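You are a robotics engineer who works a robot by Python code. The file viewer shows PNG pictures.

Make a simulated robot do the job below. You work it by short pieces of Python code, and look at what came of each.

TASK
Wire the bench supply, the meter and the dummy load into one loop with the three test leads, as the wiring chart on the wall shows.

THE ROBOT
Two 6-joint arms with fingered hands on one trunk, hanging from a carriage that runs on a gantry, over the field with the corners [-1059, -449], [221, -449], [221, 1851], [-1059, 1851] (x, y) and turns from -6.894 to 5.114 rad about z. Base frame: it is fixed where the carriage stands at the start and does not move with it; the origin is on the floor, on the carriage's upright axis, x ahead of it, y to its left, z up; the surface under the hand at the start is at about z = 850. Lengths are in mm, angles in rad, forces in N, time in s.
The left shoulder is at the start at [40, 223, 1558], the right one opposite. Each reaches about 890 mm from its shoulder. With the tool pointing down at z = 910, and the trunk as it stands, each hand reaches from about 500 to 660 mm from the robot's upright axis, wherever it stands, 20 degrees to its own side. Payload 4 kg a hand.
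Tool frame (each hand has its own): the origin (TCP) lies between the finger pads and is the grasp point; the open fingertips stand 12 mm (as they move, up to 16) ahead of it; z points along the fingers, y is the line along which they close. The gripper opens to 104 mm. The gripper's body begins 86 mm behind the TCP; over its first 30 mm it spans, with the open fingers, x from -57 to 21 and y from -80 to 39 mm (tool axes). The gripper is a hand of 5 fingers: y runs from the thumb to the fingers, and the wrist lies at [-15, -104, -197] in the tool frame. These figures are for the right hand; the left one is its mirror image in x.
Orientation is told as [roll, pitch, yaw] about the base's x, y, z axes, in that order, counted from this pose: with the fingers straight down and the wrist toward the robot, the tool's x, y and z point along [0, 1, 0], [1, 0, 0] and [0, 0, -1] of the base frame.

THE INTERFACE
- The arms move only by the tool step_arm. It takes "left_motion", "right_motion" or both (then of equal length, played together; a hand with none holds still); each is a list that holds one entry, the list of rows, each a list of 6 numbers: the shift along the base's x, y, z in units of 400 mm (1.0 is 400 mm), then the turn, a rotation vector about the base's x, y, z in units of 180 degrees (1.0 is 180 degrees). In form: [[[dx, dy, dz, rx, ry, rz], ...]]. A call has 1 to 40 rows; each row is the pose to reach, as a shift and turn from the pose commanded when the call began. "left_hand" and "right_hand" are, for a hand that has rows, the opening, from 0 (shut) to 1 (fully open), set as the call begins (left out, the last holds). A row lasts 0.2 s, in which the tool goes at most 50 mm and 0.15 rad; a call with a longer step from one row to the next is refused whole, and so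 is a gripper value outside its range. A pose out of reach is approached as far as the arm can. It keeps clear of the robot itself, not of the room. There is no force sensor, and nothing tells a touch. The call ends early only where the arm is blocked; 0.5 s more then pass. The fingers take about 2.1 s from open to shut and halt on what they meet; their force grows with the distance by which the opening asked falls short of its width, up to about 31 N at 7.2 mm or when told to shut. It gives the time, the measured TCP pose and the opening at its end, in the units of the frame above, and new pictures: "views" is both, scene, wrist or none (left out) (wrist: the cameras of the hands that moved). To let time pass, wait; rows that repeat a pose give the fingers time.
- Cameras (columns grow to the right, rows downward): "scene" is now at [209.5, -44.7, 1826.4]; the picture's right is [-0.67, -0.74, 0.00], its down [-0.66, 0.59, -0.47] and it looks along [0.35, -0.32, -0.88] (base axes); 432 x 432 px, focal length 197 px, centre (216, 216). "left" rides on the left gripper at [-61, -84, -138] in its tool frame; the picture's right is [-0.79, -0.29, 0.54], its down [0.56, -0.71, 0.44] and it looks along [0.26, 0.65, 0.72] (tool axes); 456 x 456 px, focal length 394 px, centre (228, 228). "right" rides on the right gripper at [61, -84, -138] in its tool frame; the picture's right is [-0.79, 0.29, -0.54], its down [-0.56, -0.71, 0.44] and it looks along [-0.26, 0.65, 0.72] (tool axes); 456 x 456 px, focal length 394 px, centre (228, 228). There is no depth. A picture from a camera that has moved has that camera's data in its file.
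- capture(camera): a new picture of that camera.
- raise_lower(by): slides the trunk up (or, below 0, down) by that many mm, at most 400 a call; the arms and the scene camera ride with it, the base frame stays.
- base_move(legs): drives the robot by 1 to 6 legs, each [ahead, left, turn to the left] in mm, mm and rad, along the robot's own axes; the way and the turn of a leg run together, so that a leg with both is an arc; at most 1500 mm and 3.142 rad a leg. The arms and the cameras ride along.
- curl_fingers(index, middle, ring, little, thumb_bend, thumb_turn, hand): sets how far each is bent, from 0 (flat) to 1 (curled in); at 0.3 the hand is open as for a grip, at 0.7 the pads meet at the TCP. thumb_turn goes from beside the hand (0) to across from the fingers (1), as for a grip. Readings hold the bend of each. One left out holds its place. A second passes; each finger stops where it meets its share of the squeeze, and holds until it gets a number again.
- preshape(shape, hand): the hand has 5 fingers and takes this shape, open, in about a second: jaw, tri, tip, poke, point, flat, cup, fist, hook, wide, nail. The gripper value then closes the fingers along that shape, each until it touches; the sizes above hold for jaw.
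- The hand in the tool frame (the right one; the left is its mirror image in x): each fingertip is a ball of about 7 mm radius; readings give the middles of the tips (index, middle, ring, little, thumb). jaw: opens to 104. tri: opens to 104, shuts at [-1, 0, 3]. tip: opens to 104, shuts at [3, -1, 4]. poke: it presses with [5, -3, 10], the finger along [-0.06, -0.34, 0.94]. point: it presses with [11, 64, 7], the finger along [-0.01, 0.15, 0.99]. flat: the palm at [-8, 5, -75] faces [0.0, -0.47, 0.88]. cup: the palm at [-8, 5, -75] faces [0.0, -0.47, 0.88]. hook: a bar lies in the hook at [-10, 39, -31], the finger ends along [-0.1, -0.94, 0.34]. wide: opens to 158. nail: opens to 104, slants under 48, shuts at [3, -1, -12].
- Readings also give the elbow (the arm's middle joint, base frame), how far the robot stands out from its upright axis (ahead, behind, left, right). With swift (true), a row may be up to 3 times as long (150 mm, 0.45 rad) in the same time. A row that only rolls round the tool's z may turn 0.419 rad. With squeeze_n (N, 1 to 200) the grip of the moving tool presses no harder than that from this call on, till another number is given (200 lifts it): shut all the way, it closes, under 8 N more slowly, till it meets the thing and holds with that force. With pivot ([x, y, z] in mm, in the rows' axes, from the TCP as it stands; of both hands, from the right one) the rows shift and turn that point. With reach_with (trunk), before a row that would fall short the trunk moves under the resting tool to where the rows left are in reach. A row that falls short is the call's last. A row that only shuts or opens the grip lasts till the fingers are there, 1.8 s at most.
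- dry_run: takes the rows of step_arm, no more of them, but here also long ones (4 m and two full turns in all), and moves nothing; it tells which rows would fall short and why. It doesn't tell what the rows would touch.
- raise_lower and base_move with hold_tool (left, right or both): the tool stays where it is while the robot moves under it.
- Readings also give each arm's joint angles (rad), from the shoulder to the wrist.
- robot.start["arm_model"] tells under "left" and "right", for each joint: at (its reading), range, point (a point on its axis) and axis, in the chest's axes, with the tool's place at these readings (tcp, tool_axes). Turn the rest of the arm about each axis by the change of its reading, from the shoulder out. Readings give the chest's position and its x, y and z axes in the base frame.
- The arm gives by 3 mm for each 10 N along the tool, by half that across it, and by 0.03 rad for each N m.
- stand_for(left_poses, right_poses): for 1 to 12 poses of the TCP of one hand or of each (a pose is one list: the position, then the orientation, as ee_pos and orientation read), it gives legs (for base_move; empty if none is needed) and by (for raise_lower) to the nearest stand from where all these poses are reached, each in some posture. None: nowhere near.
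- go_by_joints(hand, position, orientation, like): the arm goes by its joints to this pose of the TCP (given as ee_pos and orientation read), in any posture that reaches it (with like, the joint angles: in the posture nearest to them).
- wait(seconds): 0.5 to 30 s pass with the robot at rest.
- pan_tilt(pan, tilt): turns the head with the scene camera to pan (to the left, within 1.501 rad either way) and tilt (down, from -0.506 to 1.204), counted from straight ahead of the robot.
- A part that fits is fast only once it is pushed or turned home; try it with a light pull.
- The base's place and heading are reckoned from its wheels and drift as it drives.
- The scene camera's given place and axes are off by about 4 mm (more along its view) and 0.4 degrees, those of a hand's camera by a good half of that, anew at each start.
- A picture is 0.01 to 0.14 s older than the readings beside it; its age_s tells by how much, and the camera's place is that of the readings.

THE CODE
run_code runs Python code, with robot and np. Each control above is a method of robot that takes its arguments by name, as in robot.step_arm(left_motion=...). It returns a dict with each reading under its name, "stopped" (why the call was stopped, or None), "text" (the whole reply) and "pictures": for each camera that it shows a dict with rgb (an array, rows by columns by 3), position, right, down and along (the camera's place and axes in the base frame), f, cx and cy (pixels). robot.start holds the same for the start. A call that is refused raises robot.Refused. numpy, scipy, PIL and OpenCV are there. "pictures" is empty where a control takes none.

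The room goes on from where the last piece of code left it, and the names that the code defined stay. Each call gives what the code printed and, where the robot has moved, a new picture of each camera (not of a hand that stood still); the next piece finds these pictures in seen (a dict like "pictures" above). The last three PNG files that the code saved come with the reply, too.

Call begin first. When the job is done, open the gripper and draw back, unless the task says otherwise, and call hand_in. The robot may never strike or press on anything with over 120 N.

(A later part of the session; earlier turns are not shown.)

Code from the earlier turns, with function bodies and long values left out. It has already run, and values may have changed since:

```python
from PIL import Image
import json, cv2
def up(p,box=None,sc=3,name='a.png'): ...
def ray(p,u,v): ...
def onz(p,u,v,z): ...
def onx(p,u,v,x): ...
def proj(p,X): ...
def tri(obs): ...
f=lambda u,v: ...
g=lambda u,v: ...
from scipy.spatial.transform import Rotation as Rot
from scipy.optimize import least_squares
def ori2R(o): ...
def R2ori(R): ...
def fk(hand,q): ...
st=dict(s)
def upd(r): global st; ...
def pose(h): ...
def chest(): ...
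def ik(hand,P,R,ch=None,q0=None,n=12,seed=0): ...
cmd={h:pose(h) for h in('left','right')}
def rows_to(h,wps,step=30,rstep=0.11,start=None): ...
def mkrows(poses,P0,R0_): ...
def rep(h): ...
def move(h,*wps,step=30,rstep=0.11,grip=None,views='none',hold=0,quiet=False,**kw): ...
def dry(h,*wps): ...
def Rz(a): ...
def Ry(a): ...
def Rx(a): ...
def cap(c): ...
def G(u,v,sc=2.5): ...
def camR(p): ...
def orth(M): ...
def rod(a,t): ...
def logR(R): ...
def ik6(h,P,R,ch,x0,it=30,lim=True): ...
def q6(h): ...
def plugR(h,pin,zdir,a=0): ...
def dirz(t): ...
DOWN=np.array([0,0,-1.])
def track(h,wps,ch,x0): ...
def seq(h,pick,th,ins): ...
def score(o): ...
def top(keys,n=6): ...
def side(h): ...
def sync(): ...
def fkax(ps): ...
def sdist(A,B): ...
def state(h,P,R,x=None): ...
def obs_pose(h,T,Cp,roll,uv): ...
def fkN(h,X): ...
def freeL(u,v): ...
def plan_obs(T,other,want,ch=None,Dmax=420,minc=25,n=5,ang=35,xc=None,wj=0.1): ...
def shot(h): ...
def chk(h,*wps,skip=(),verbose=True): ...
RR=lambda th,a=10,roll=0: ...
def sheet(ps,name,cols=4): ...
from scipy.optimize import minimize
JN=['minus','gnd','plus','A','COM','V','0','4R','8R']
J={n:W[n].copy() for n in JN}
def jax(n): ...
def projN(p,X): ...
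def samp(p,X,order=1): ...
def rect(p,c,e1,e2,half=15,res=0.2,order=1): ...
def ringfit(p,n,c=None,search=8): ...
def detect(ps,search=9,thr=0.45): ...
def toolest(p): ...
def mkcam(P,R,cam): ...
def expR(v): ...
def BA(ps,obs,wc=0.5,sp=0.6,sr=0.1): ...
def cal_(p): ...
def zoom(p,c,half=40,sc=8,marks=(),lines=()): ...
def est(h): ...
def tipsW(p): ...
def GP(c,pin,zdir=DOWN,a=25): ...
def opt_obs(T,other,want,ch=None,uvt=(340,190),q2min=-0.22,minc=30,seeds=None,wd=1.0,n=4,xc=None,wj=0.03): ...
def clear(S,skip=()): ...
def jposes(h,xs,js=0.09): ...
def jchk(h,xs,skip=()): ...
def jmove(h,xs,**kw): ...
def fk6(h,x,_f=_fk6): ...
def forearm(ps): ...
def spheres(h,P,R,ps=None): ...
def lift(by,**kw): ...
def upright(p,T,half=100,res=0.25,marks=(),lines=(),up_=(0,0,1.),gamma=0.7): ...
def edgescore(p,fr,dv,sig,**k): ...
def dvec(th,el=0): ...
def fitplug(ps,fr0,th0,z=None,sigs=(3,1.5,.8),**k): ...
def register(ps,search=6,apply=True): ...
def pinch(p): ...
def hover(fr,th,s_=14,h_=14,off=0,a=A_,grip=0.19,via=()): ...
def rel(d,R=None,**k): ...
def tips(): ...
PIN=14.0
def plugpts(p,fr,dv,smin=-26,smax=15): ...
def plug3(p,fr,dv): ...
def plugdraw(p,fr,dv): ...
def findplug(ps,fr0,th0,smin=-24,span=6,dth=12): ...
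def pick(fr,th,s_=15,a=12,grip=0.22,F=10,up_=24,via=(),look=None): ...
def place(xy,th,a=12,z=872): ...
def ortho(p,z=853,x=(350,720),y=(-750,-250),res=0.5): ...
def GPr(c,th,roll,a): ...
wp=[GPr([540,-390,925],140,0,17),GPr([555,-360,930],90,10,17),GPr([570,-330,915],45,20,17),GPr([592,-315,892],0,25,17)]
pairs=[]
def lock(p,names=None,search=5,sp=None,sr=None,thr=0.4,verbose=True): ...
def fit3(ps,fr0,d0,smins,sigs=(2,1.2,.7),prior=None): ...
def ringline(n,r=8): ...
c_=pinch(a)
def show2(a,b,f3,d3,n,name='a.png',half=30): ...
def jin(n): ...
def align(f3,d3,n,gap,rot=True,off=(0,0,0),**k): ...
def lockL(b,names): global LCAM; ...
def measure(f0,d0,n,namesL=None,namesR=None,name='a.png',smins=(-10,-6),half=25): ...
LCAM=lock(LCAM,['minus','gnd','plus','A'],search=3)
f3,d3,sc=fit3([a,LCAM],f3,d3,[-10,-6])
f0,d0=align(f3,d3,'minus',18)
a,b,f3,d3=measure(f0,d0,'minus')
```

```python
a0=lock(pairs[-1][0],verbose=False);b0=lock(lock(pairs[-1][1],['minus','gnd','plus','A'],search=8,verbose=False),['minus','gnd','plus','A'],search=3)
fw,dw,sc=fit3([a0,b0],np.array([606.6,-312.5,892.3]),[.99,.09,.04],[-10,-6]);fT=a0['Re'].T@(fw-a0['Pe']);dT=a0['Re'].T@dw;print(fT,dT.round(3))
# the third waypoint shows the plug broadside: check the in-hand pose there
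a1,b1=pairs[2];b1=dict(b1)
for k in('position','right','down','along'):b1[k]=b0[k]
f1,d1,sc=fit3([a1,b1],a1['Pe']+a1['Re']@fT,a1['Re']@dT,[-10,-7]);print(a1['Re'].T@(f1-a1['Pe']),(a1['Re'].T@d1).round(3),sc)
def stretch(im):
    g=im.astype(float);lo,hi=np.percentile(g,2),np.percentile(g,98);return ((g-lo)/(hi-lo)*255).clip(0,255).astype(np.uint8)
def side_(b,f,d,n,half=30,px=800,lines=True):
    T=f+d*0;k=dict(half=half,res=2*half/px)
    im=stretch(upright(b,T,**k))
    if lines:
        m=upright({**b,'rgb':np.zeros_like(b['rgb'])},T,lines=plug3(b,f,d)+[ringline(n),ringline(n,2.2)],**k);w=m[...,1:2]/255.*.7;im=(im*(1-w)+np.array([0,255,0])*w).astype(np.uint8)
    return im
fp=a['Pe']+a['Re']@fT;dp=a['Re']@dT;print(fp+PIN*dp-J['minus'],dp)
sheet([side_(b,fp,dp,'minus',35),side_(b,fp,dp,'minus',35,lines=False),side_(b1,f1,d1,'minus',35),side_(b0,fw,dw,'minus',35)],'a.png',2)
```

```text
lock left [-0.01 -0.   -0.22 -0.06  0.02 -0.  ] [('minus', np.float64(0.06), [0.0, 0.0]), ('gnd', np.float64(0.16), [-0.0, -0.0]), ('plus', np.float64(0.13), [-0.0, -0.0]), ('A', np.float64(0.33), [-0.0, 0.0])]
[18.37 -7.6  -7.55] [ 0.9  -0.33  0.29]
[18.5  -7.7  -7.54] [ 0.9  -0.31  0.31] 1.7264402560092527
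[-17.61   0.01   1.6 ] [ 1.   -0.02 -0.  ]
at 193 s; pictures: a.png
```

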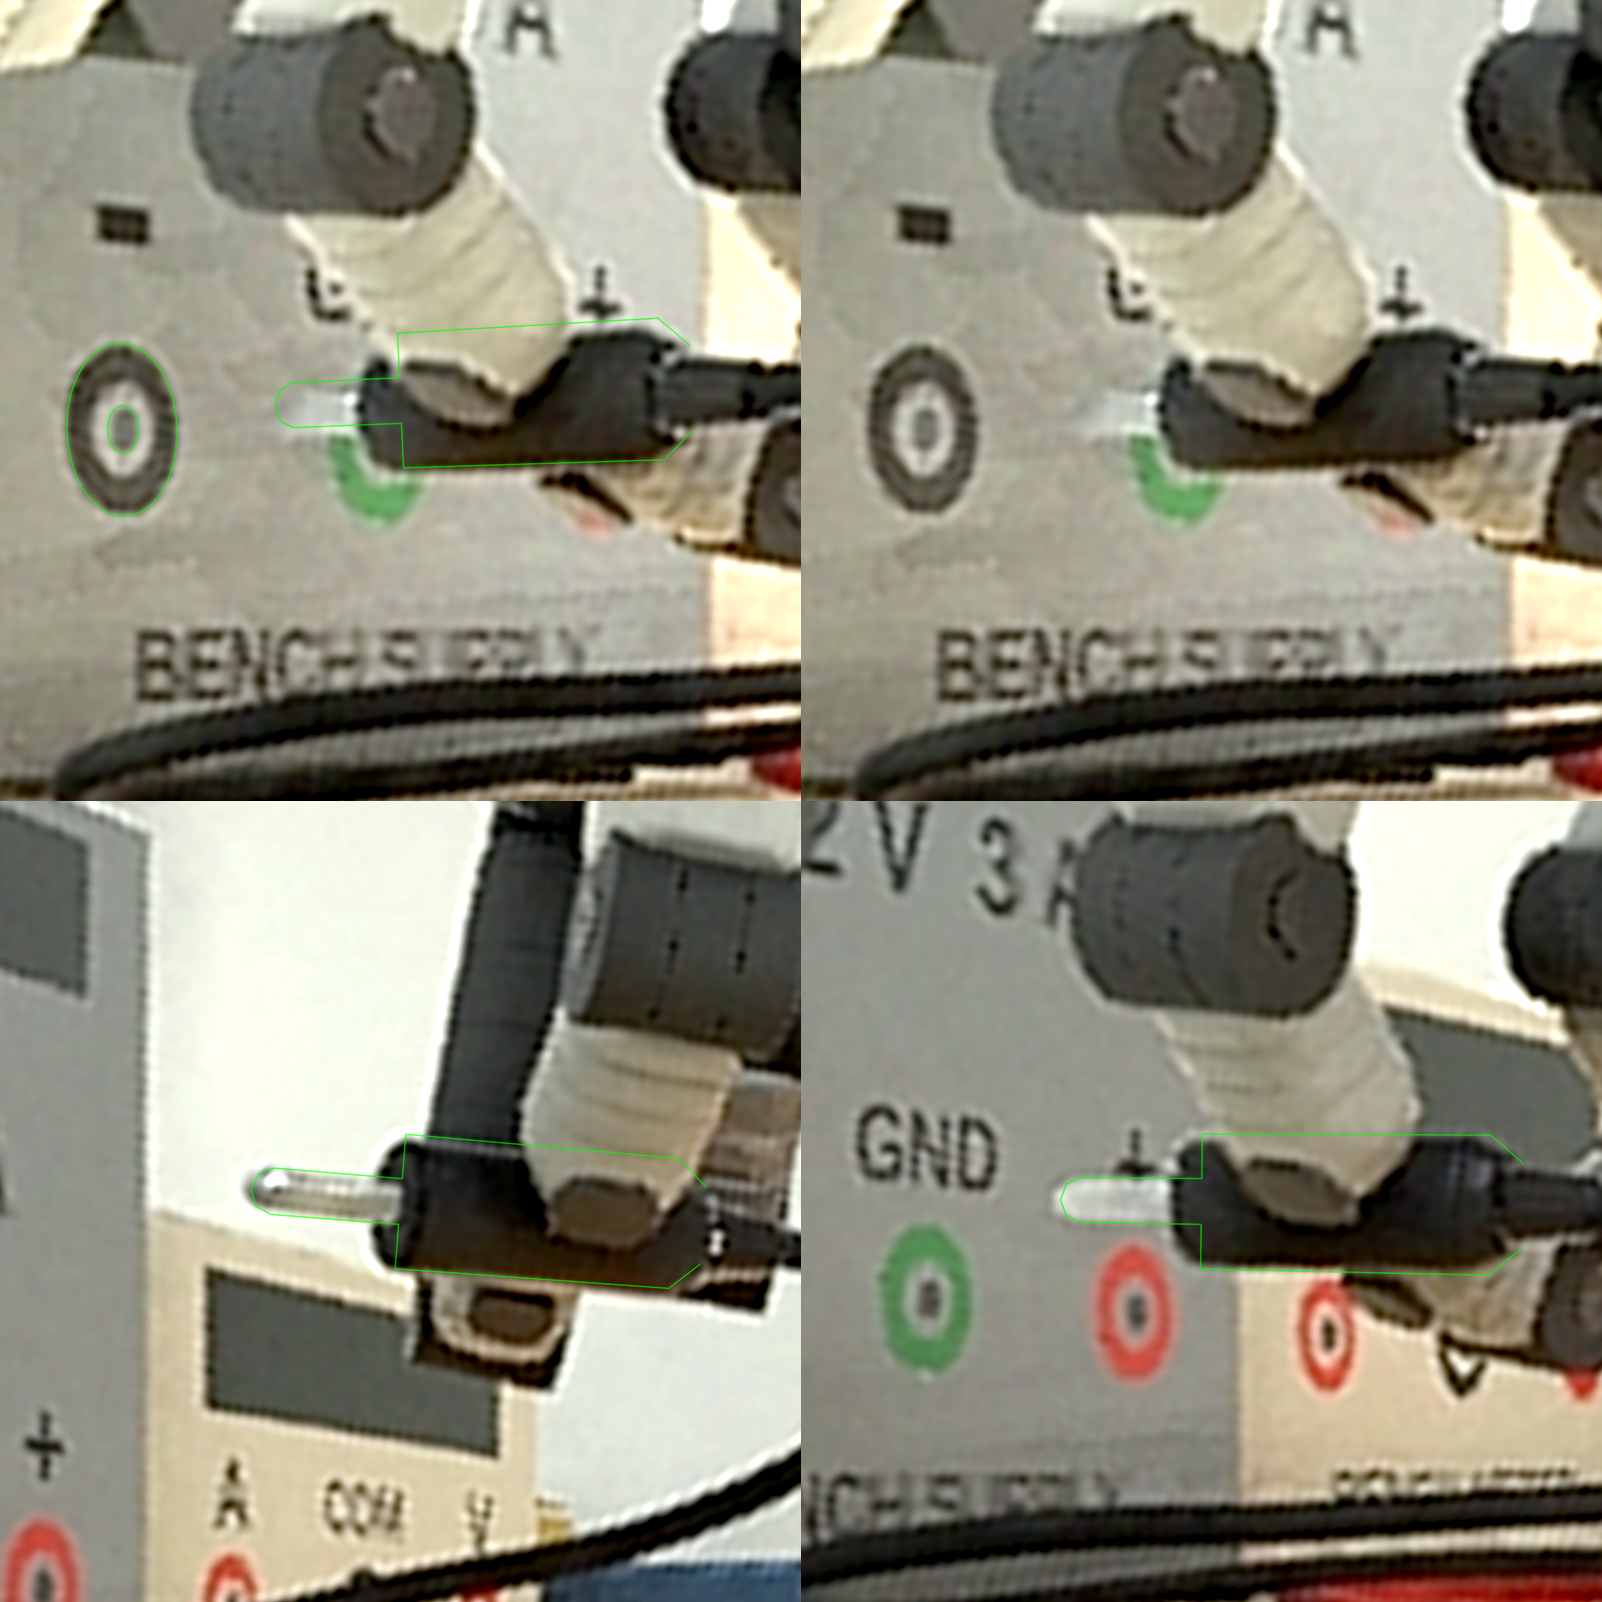

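```python
def graze(a,names,fp=None,dp=None,L=24):
    ims=[]
    for n in names:
        u=jin(n);v=J[n]-a['position'];v/=np.linalg.norm(v);e1=np.cross(u,v);e1/=np.linalg.norm(e1);e2=np.cross(e1,v)
        g1,g2=np.meshgrid(np.arange(-14,14,.05),np.arange(-5,5,.05));im=stretch(samp(a,J[n]+g1[...,None]*e1+g2[...,None]*e2,3)).copy()
        for x in(-8,0,8):cv2.line(im,(int((x+14)/.05),0),(int((x+14)/.05),50),(0,255,0))
        cv2.putText(im,n+str(e1.round(1)),(5,190),0,.5,(255,255,0));ims.append(im)
    return np.vstack(ims)
Image.fromarray(graze(a,['minus','gnd','plus'])).save('b.png')
u=jin('minus')
rel(u*12+[0,0,-1.1],step=4,hold=2)
def look(n,half=30):
    a=cal_(shot('right'));b=shot('left')
    for k in('position','right','down','along'):b[k]=LCAM[k]
    fp=a['Pe']+a['Re']@fT;dp=a['Re']@dT;print('pred tip-jack',fp+PIN*dp-J[n],dp.round(3),tips())
    Image.fromarray(np.hstack([side_(b,fp,dp,n,half,700),side_(b,fp,dp,n,half,700,lines=False),cv2.resize(zoom(a,(185,292),50,7,lines=plugdraw(a,fp,dp)),(700,700))])).save('a.png')
    return a,b
LCAM=b0;a,b=look('minus')
```

```text
right pos [ 631.3 -308.3  874.8] err [-0.71  1.69  1.22] rerr [ 0.02 -0.03 -0.02] w 6.8 q [ 0.02 -0.06  0.    1.42 -0.27 -1.47  2.28] elb [285.2, -293.0, 1150.4] t 194.1
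pred tip-jack [-5.14  0.64 -0.18] [ 1.   -0.02 -0.  ] ([6.4, 7.9, -11.5], [0.7, -12.7, -12.5], 21.4)
Traceback (most recent call last):
  File "code53", line 19, in <module>
    LCAM=b0;a,b=look('minus')
                ~~~~^^^^^^^^^
  File "code53", line 17, in look
    Image.fromarray(np.hstack([side_(b,fp,dp,n,half,700),side_(b,fp,dp,n,half,700,lines=False),cv2.resize(zoom(a,(185,292),50,7,lines=plugdraw(a,fp,dp)),(700,700))])).save('a.png')
                    ~~~~~~~~~^^^^^^^^^^^^^^^^^^^^^^^^^^^^^^^^^^^^^^^^^^^^^^^^^^^^^^^^^^^^^^^^^^^^^^^^^^^^^^^^^^^^^^^^^^^^^^^^^^^^^^^^^^^^^^^^^^^^^^^^^^^^^^^^^^^^^^^^
ValueError: all the input array dimensions except for the concatenation axis must match exactly, but along dimension 0, the array at index 0 has size 701 and the array at index 2 has size 700
at 194 s; pictures: scene, right, b.png
```

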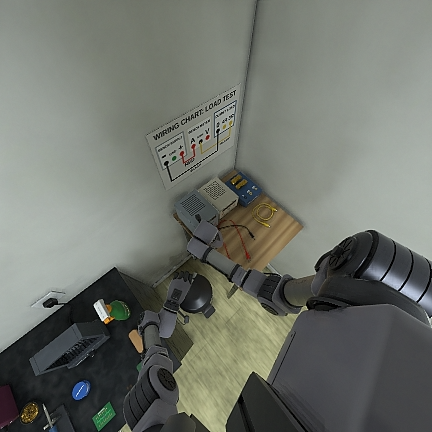

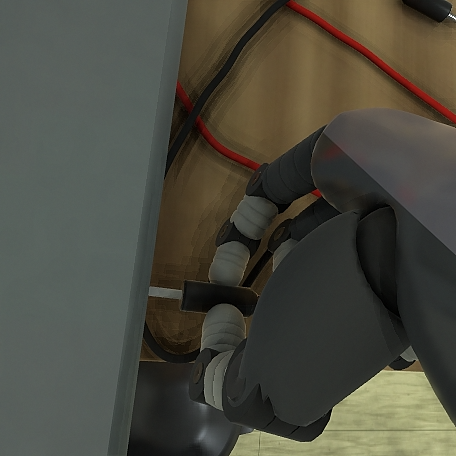

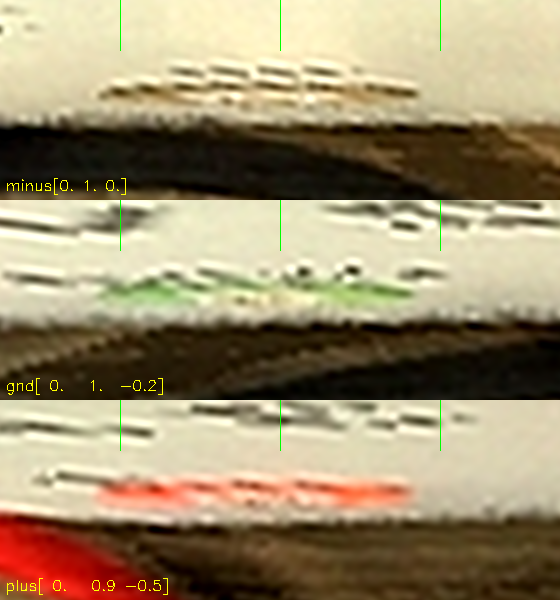

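```python
def look(n,half=30,name='a.png'):
    a=cal_(shot('right'));b=shot('left')
    for k in('position','right','down','along'):b[k]=LCAM[k]
    fp=a['Pe']+a['Re']@fT;dp=a['Re']@dT;print('pred tip-jack',fp+PIN*dp-J[n],dp.round(3),tips())
    Image.fromarray(np.hstack([side_(b,fp,dp,n,half,640)[:640,:640],side_(b,fp,dp,n,half,640,lines=False)[:640,:640],cv2.resize(zoom(a,(185,292),50,7,lines=plugdraw(a,fp,dp)),(640,640))])).save(name)
    return a,b
rel(u*3.5+[0,-1.0,0],step=2,hold=2)
a,b=look('minus',22)
```

```text
right pos [ 633.1 -309.1  876.1] err [-2.41  1.96  2.52] rerr [ 0.02 -0.03 -0.02] w 6.8 q [ 0.03 -0.05  0.    1.42 -0.27 -1.47  2.28] elb [290.3, -296.1, 1152.1] t 195.0
pred tip-jack [-1.93 -0.14  0.27] [ 1.   -0.02  0.  ] ([6.4, 7.9, -11.5], [0.7, -12.7, -12.5], 21.4)
at 195 s; pictures: scene, a.png
```

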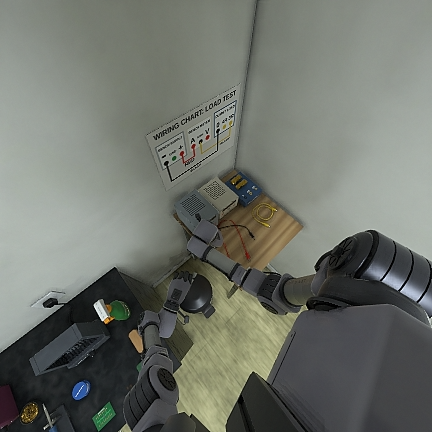

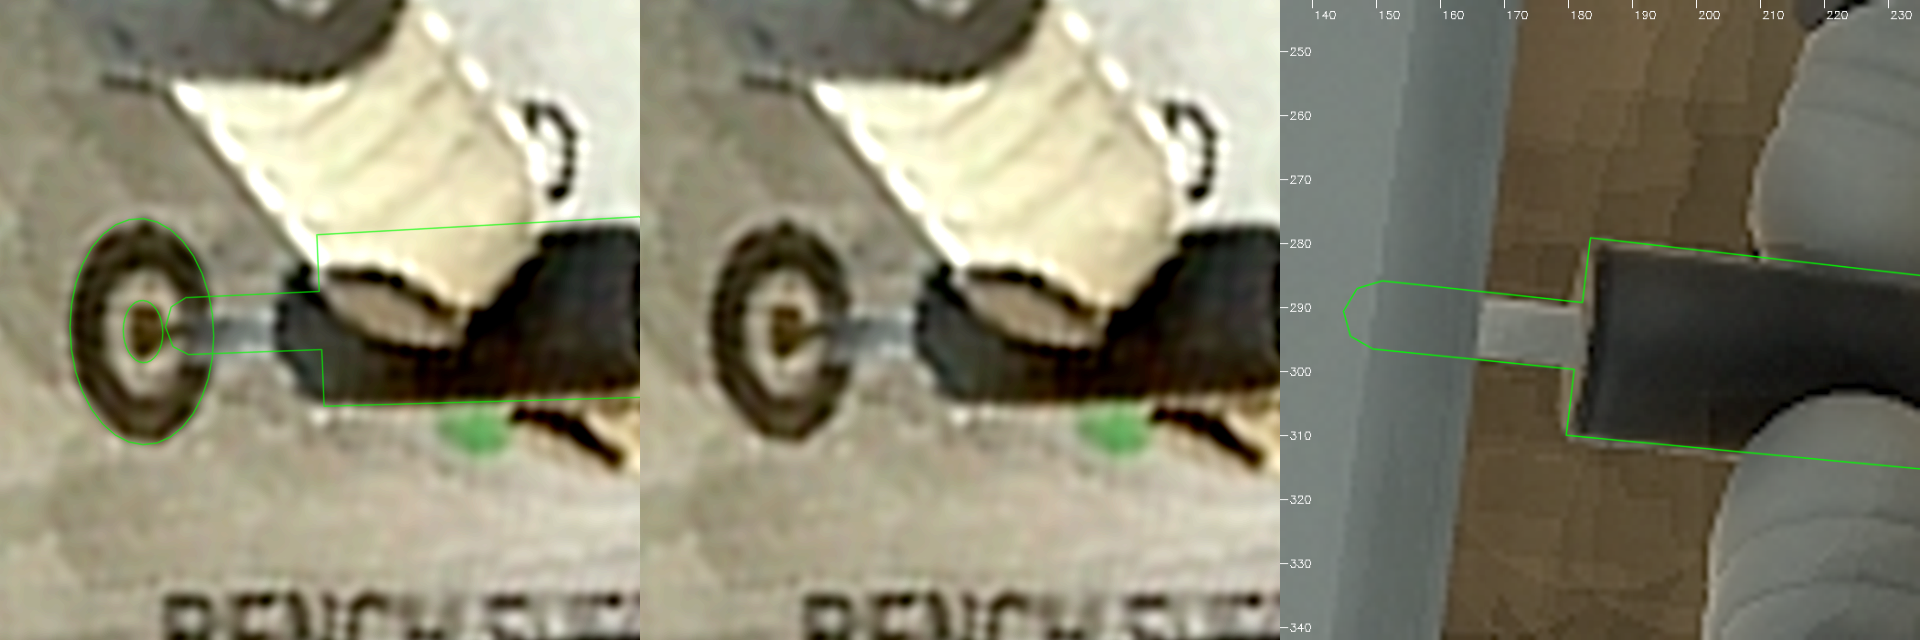

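```python
rel(u*6,step=1.5,hold=2)
a,b=look('minus',22)
```

```text
right pos [ 640.  -310.5  873.7] err [-1.51  0.68  0.12] rerr [ 0.02 -0.03 -0.02] w 7.0 q [ 0.05 -0.04  0.    1.39 -0.26 -1.46  2.28] elb [293.1, -296.9, 1151.5] t 196.3
pred tip-jack [ 3.88 -0.88 -0.85] [ 1.   -0.02 -0.  ] ([6.4, 7.9, -11.5], [0.1, -13.2, -14.3], 22.2)
at 196 s; pictures: scene, right, a.png
```

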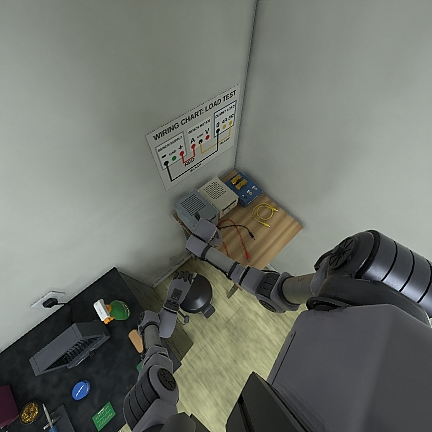

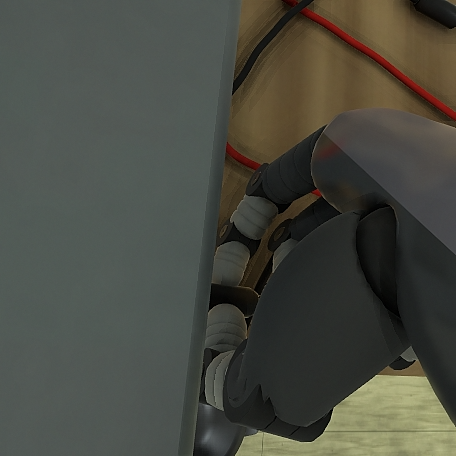

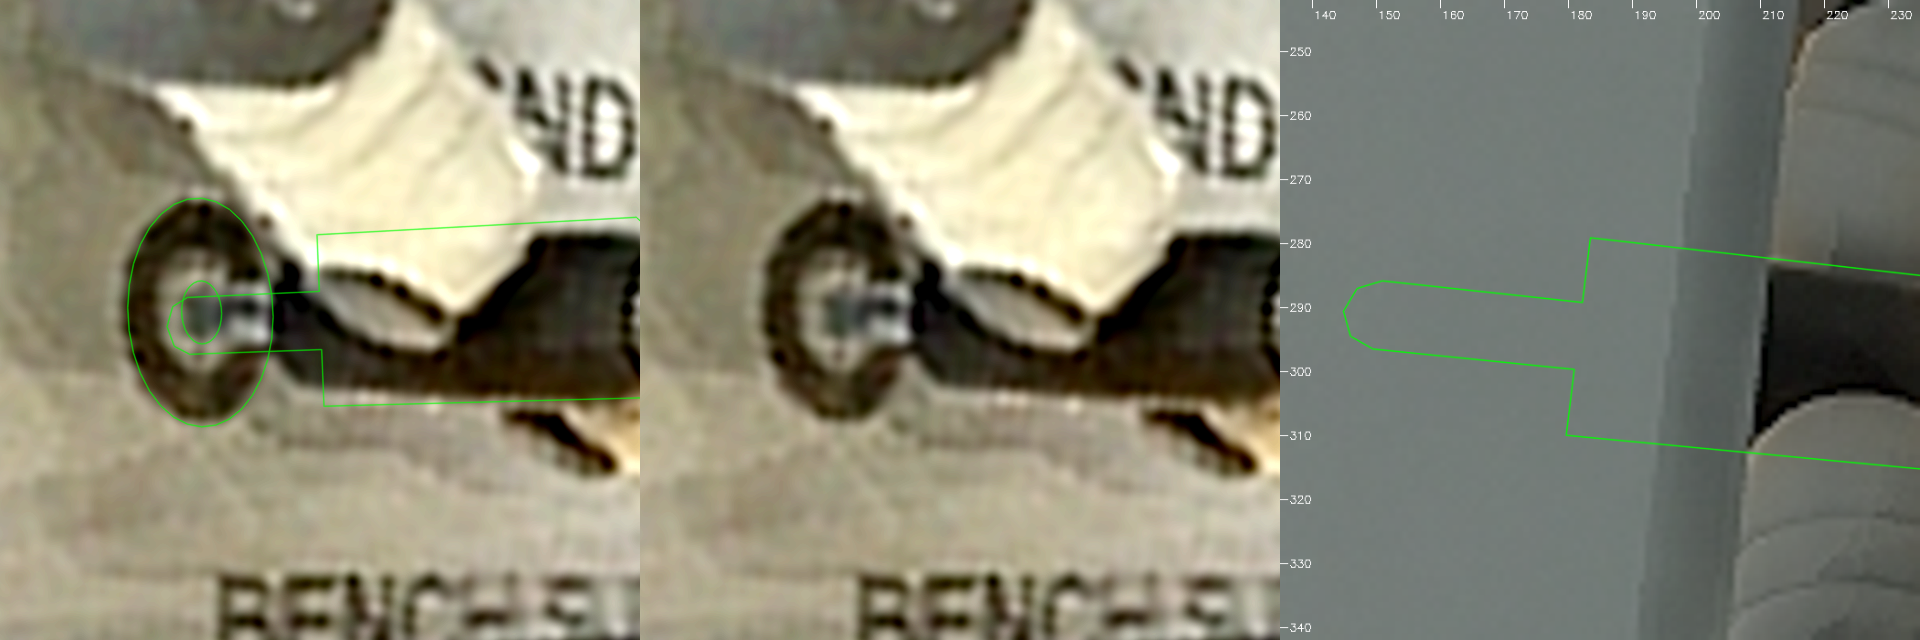

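```python
rel(u*2+[0,0.2,0.7],step=1.5,quiet=True);rel(u*4,step=1.5,hold=2)
a,b=look('minus',22)
```

```text
right pos [ 644.3 -309.6  874.5] err [-3.2   1.5   0.22] rerr [-0.07 -0.1  -0.07] w 6.3 q [ 0.07 -0.04  0.    1.38 -0.26 -1.46  2.29] elb [298.6, -294.8, 1152.8] t 198.4
pred tip-jack [ 9.17 -0.57  0.09] [ 1.   -0.02  0.  ] ([6.5, 7.1, -12.4], [0.2, -12.8, -13.2], 20.9)
at 198 s; pictures: scene, right, a.png
```

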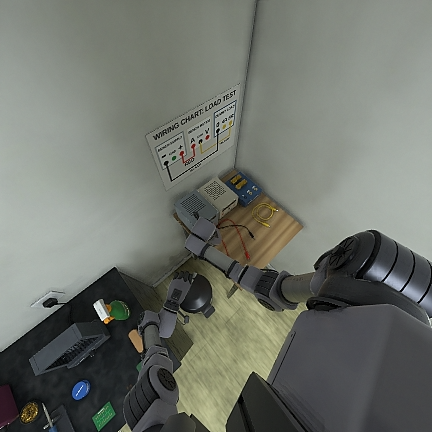

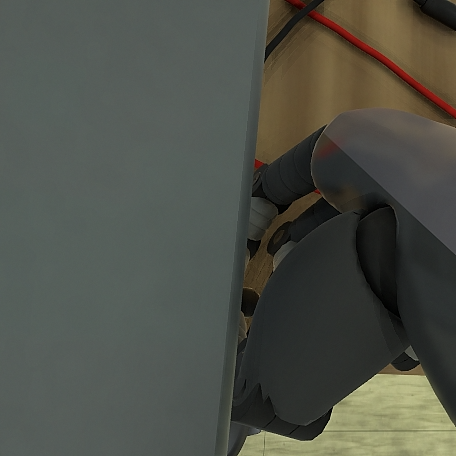

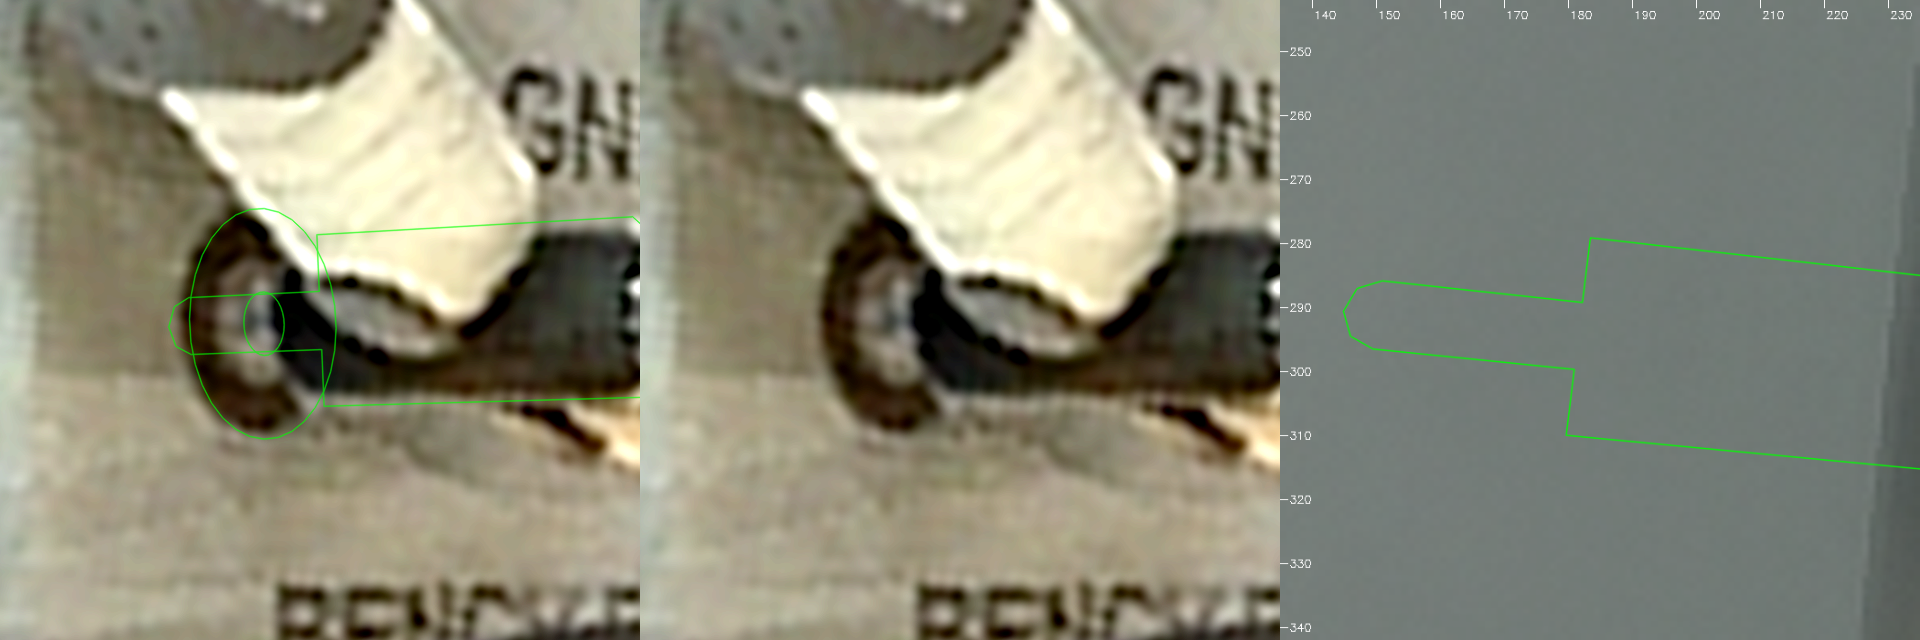

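```python
rel(u*6,step=1.5,hold=3,grip=0,squeeze_n=13)
a,b=look('minus',22)
```

```text
right pos [ 648.1 -311.   875.3] err [-5.4   0.23  1.02] rerr [-0.1   0.13 -0.03] w 6.6 q [ 0.08 -0.04  0.    1.36 -0.25 -1.47  2.29] elb [303.7, -297.8, 1150.7] t 199.9
pred tip-jack [12.96 -1.35  0.25] [ 1.   -0.03 -0.  ] ([7.4, 7.5, -13.1], [-1.0, -12.1, -14.6], 21.4)
at 200 s; pictures: scene, right, a.png
```

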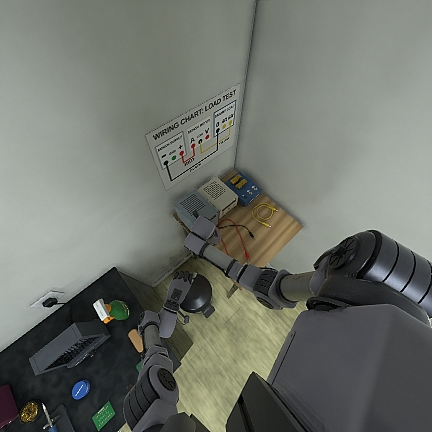

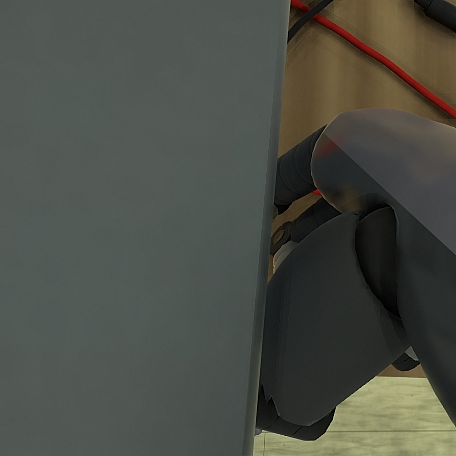

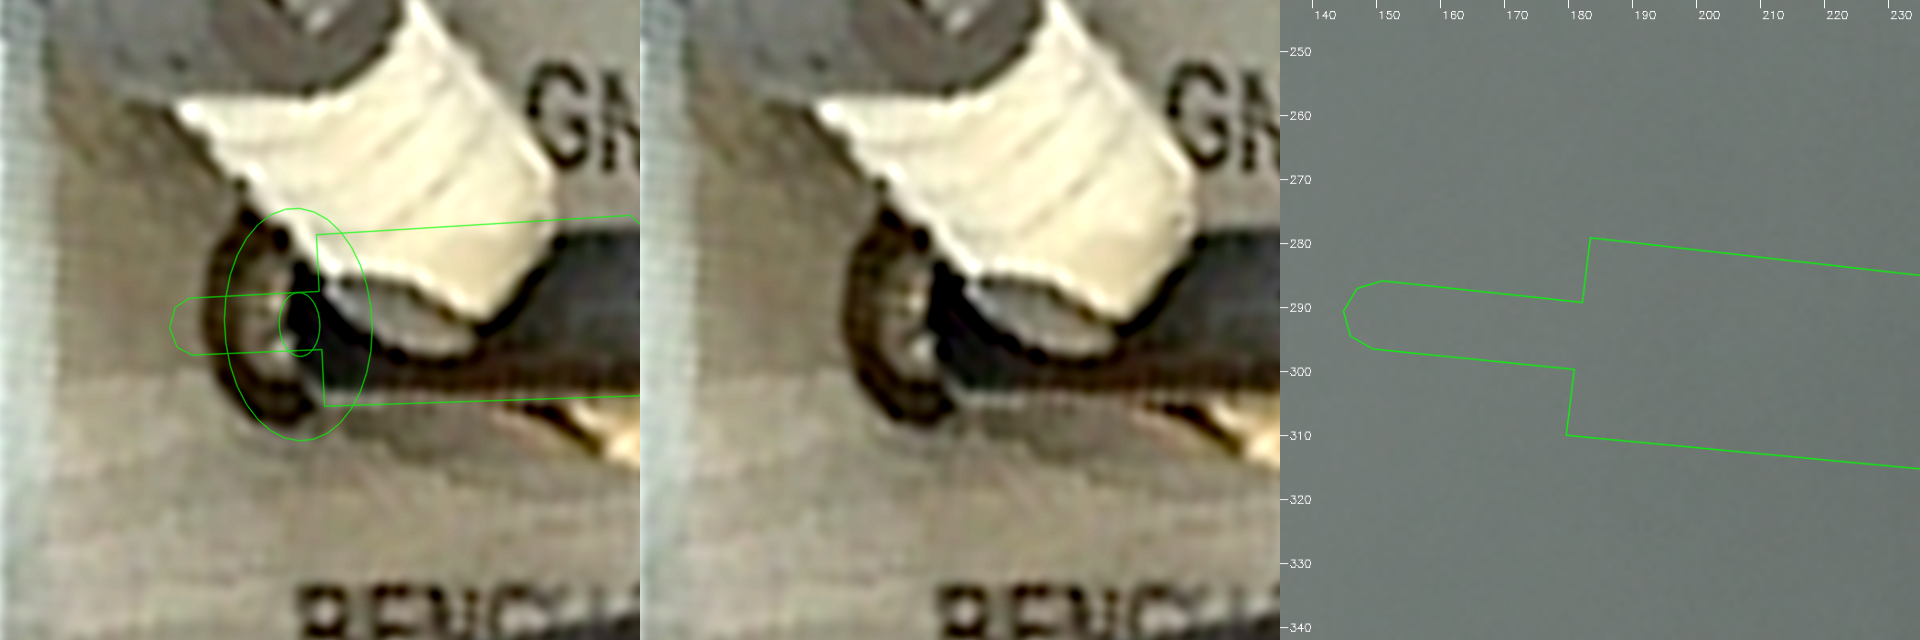

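```python
def shift(p0,p1,c,h=14):
    g=lambda p:cv2.cvtColor(np.asarray(p['rgb']).astype(np.uint8),cv2.COLOR_RGB2GRAY).astype(np.float32)
    u0,v0=int(c[0])-h,int(c[1])-h;t=g(p0)[v0:v0+2*h,u0:u0+2*h];M=np.array([[1,0,u0],[0,1,v0]],np.float32)
    try:
        cc,M=cv2.findTransformECC(t,g(p1),M,cv2.MOTION_TRANSLATION,(3,60,1e-5),None,3);return np.round(M[:,2]-[u0,v0],2),round(cc,2)
    except Exception as e: return None
regs={'table corner':(222,405),'supply bottom corner':(296,293),'supply back corner':(222,375),'chart':(170,150),'leg':(285,410)}
for k,c in regs.items():print(k,shift(b0,b,c))
up(b,None,2.5,'a.png')
```

```text
table corner (array([-1.32,  0.13]), 0.98)
supply bottom corner (array([-2.01,  0.89]), 0.87)
supply back corner (array([-1.02,  0.27]), 0.99)
chart None
leg (array([-1.46,  0.12]), 0.97)
at 200 s; pictures: a.png
```

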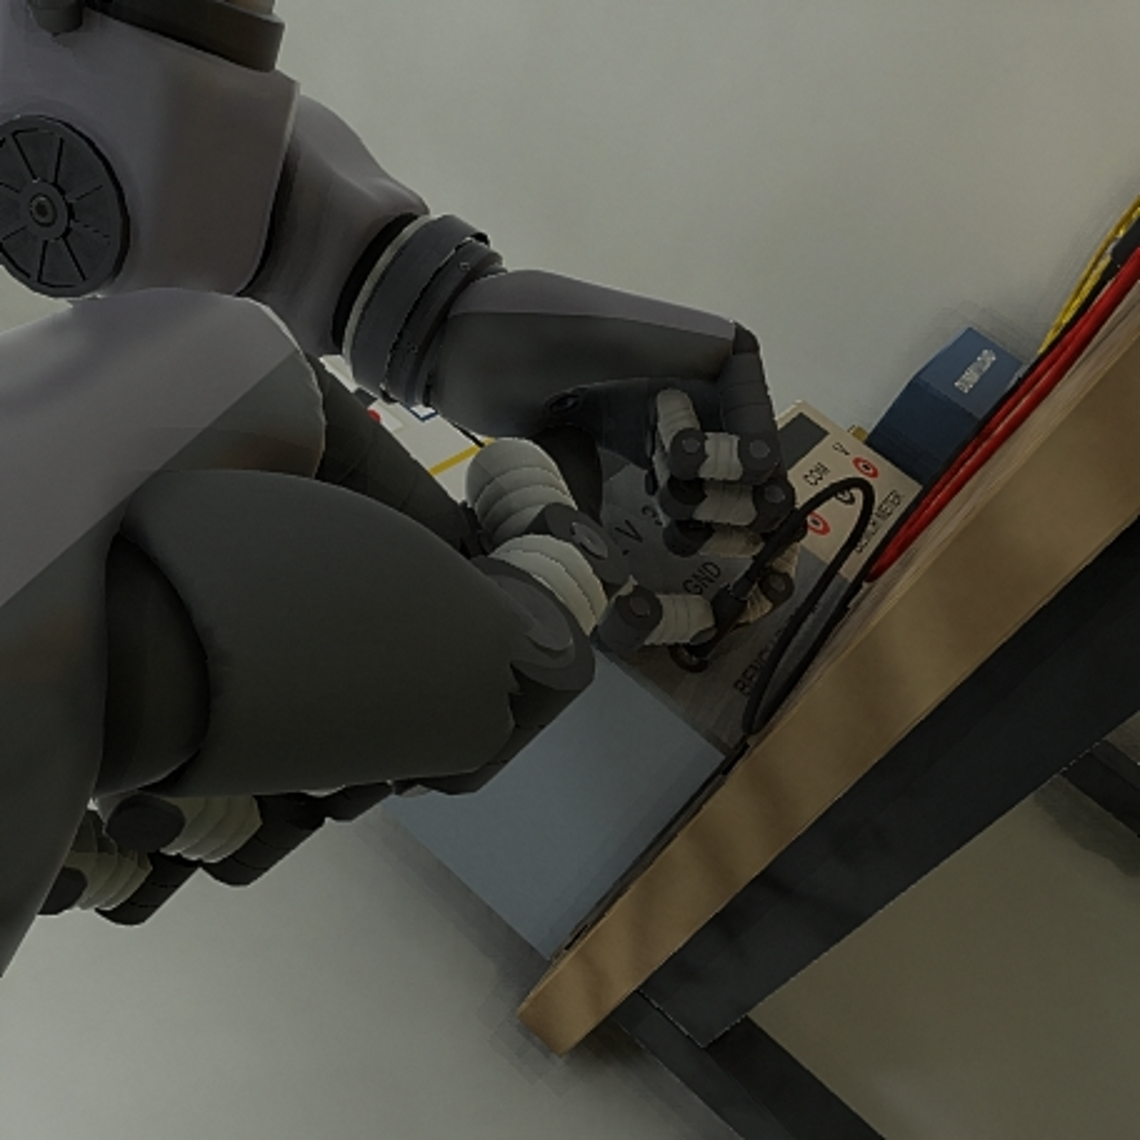

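```python
rel([0,0.5,0],hold=1,grip=0,squeeze_n=18,quiet=True)
rel(u*3,step=1.0,hold=3)
a,b=look('minus',22)
for k,c in regs.items():print(k,shift(b0,b,c))
print(st['chest position'],st['robot x, y, heading'])
```

```text
right pos [ 648.3 -310.8  873. ] err [-8.2  -0.01 -1.28] rerr [-0.23  0.24 -0.11] w 5.5 q [ 0.08 -0.04  0.    1.36 -0.26 -1.46  2.29] elb [307.6, -296.6, 1148.9] t 201.9
pred tip-jack [14.08 -1.83 -1.24] [ 1.   -0.03 -0.  ] ([7.2, 6.8, -12.2], [0.0, -11.2, -14.4], 19.5)
table corner (array([-1.43, -0.08]), 0.98)
supply bottom corner (array([-2.49,  1.04]), 0.88)
supply back corner (array([-1.4 ,  0.32]), 0.98)
chart (array([ 43.93, -45.32]), 0.37)
leg (array([-2.  ,  0.14]), 0.99)
[165.6, -111.2, 1491.0] [163.9, -109.2, 0.213]
at 202 s; pictures: scene, a.png
```

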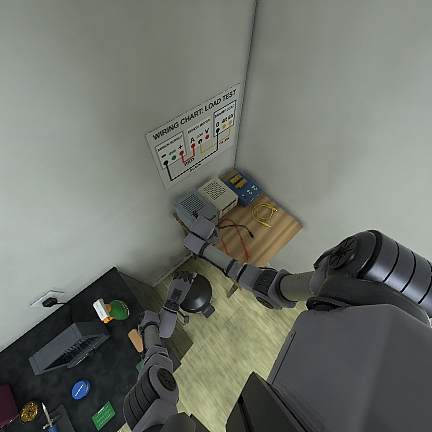

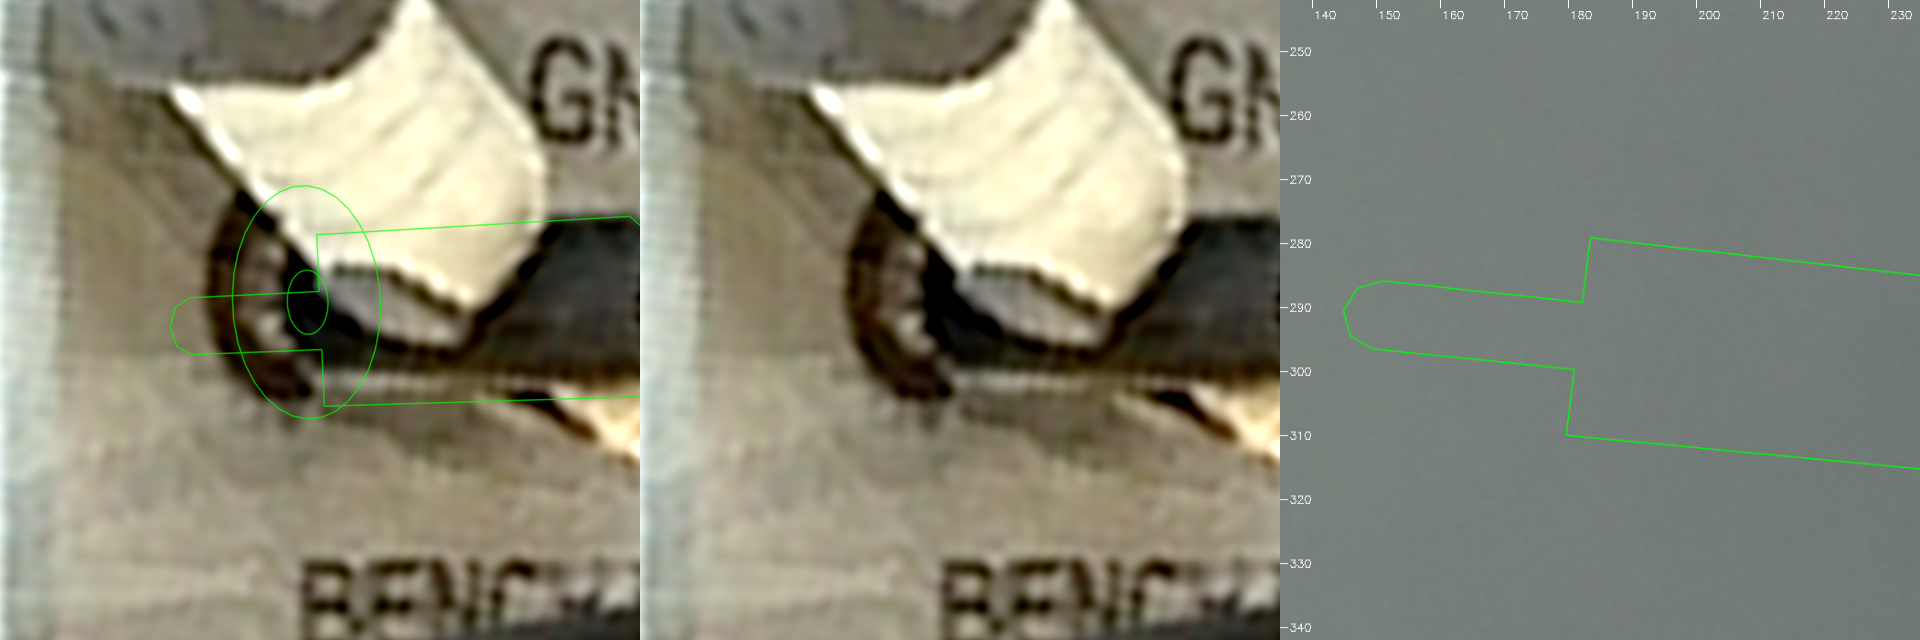

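```python
rel(-u*4.5,step=1.5,hold=2,grip=0,squeeze_n=12)
ims=[]
for (a_,b_) in pairs[1:]:
    b_=dict(b_)
    for k in('position','right','down','along'):b_[k]=b0[k]
    f_=a_['Pe']+a_['Re']@fT;d_=a_['Re']@dT;e1=np.cross([0,0,1.],d_);e1/=np.linalg.norm(e1);e2=np.cross(d_,e1)
    L_=[[f_+e1*y+e2*z for z in(0,110)] for y in(0,20,40)]+[[f_+e1*y+e2*z for y in(0,40)] for z in(0,25,50,75,100)]
    ims.append(upright(b_,f_+[0,0,65],90,0.3,lines=L_,gamma=.55)[:600,:600])
sheet(ims,'b.png',3)
a,b=look('minus',22)
```

```text
right pos [ 647.9 -311.7  874.9] err [-4.1  -1.    0.62] rerr [-0.1  -0.03  0.01] w 6.4 q [ 0.07 -0.04  0.    1.37 -0.26 -1.46  2.29] elb [302.9, -293.9, 1153.6] t 203.0
pred tip-jack [13.13 -1.76 -0.16] [ 1.   -0.02  0.  ] ([7.2, 6.8, -12.2], [0.7, -12.2, -14.0], 20.2)
at 203 s; pictures: scene, b.png, a.png
```

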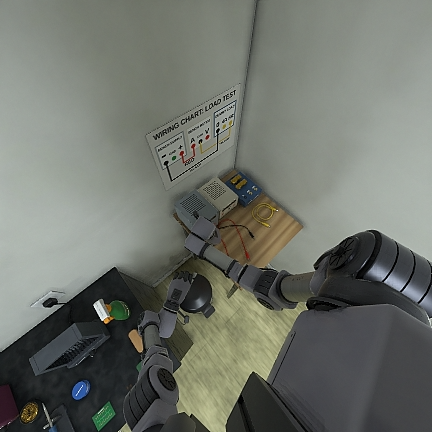

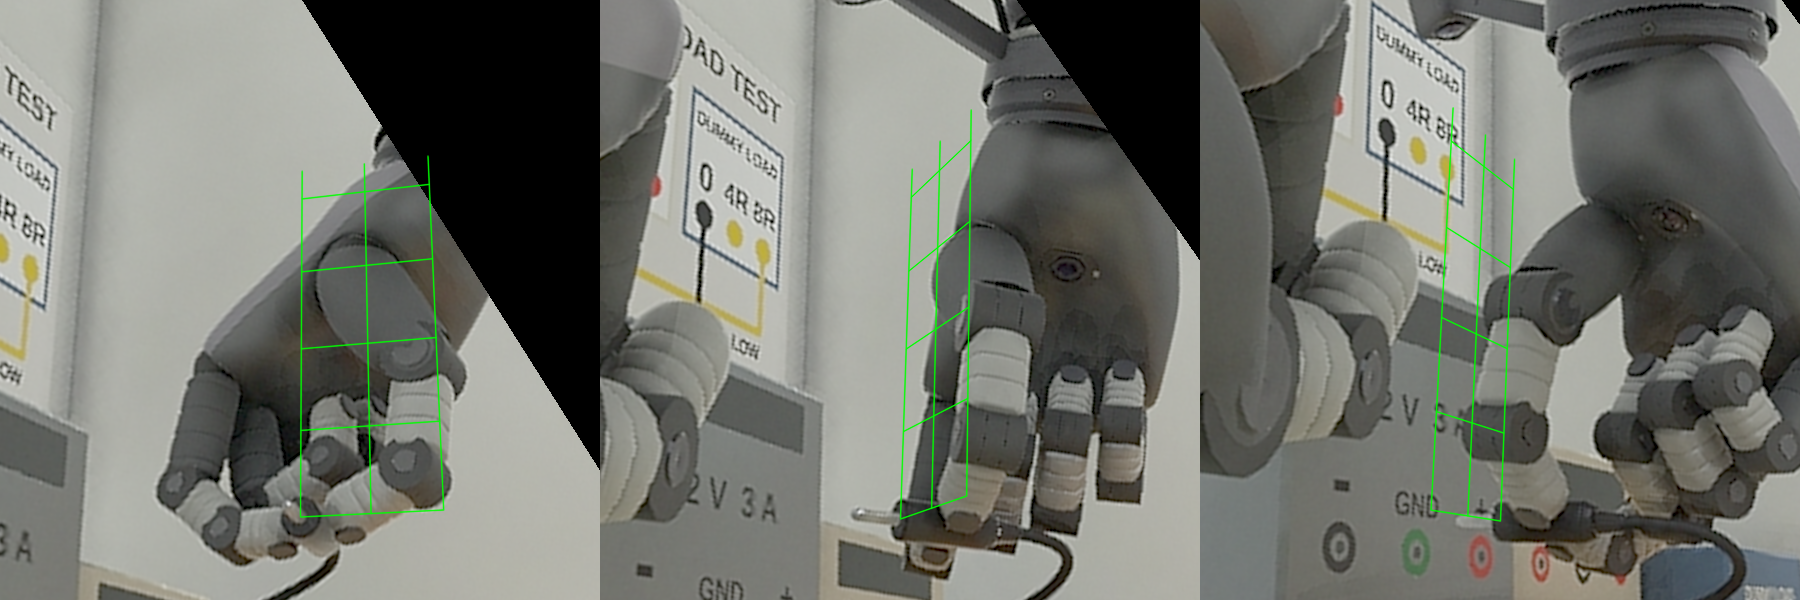

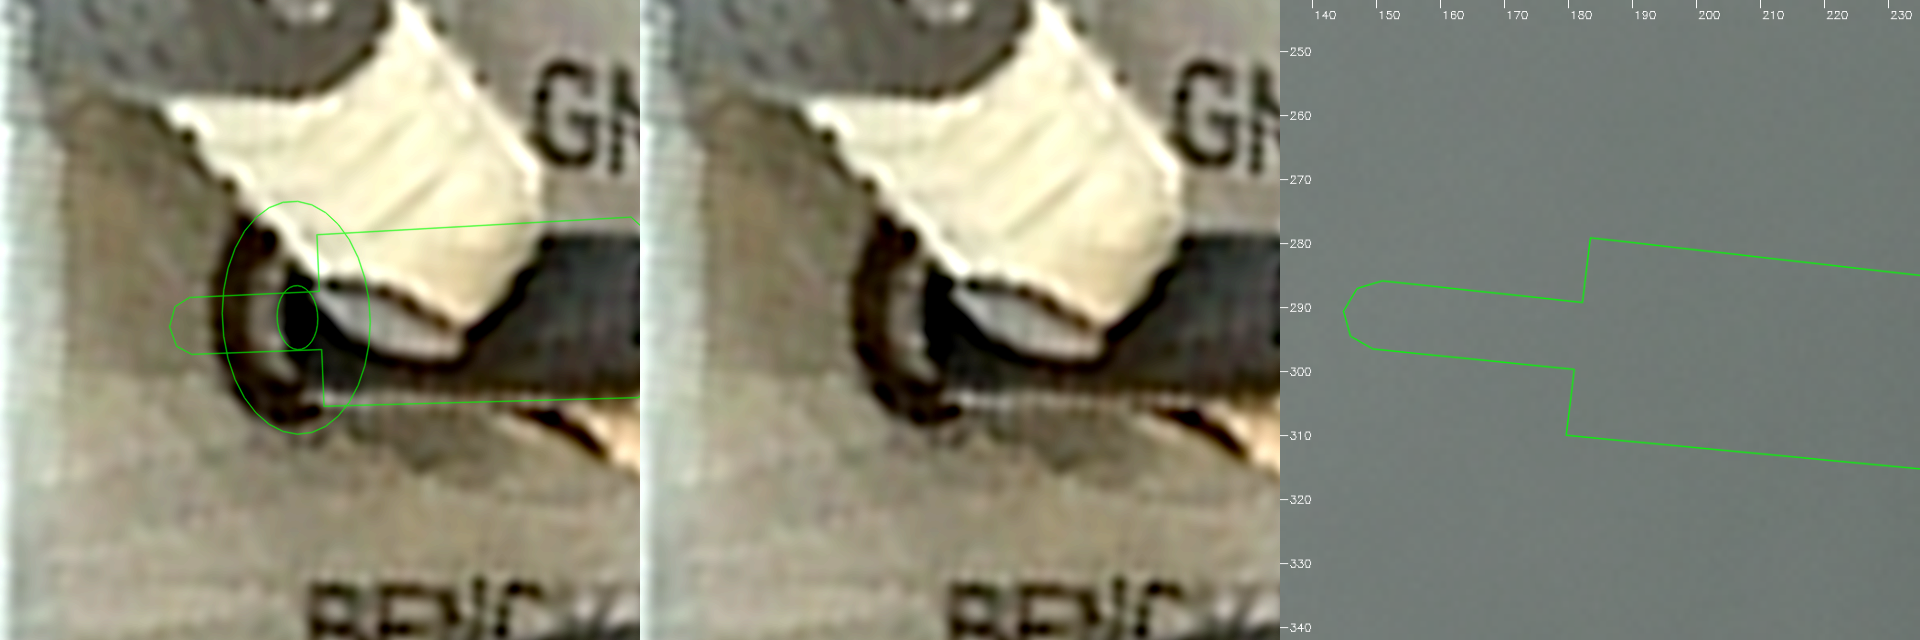

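```python
def wiggle(u,push,amp=1.0,turns=2,n=8,**k):
    P,R=cmd['right'];e1=np.cross(u,[0.3,0.1,0.9] if abs(u[2])<.9 else [1.,0,0]);e1/=np.linalg.norm(e1);e2=np.cross(u,e1);N=turns*n
    w=[(P+u*push*min(1,2*(i+1)/N)+amp*(np.cos(2*np.pi*i/n)*e1+np.sin(2*np.pi*i/n)*e2),R) for i in range(N)]+[(P+u*push,R)]
    return move('right',*w,hold=2,**k)
rel([0,1.2,0],hold=1,grip=0,squeeze_n=15,quiet=True)
wiggle(u,4.0,1.2)
a,b=look('minus',22)
for k,c in regs.items():print(k,shift(b0,b,c))
```

```text
right pos [ 651.4 -310.4  873.2] err [-4.6  -0.82 -1.08] rerr [-0.01  0.04 -0.05] w 5.9 q [ 0.09 -0.04  0.    1.35 -0.26 -1.46  2.29] elb [306.6, -295.1, 1151.2] t 207.4
pred tip-jack [16.04 -0.38 -1.14] [ 1.   -0.02 -0.  ] ([7.3, 6.7, -13.1], [0.7, -12.2, -14.0], 20.0)
table corner (array([-0.87, -0.06]), 0.99)
supply bottom corner (array([-1.57,  0.77]), 0.85)
supply back corner (array([-0.6 ,  0.17]), 0.98)
chart None
leg (array([-0.95,  0.05]), 0.98)
at 207 s; pictures: scene, right, a.png
```

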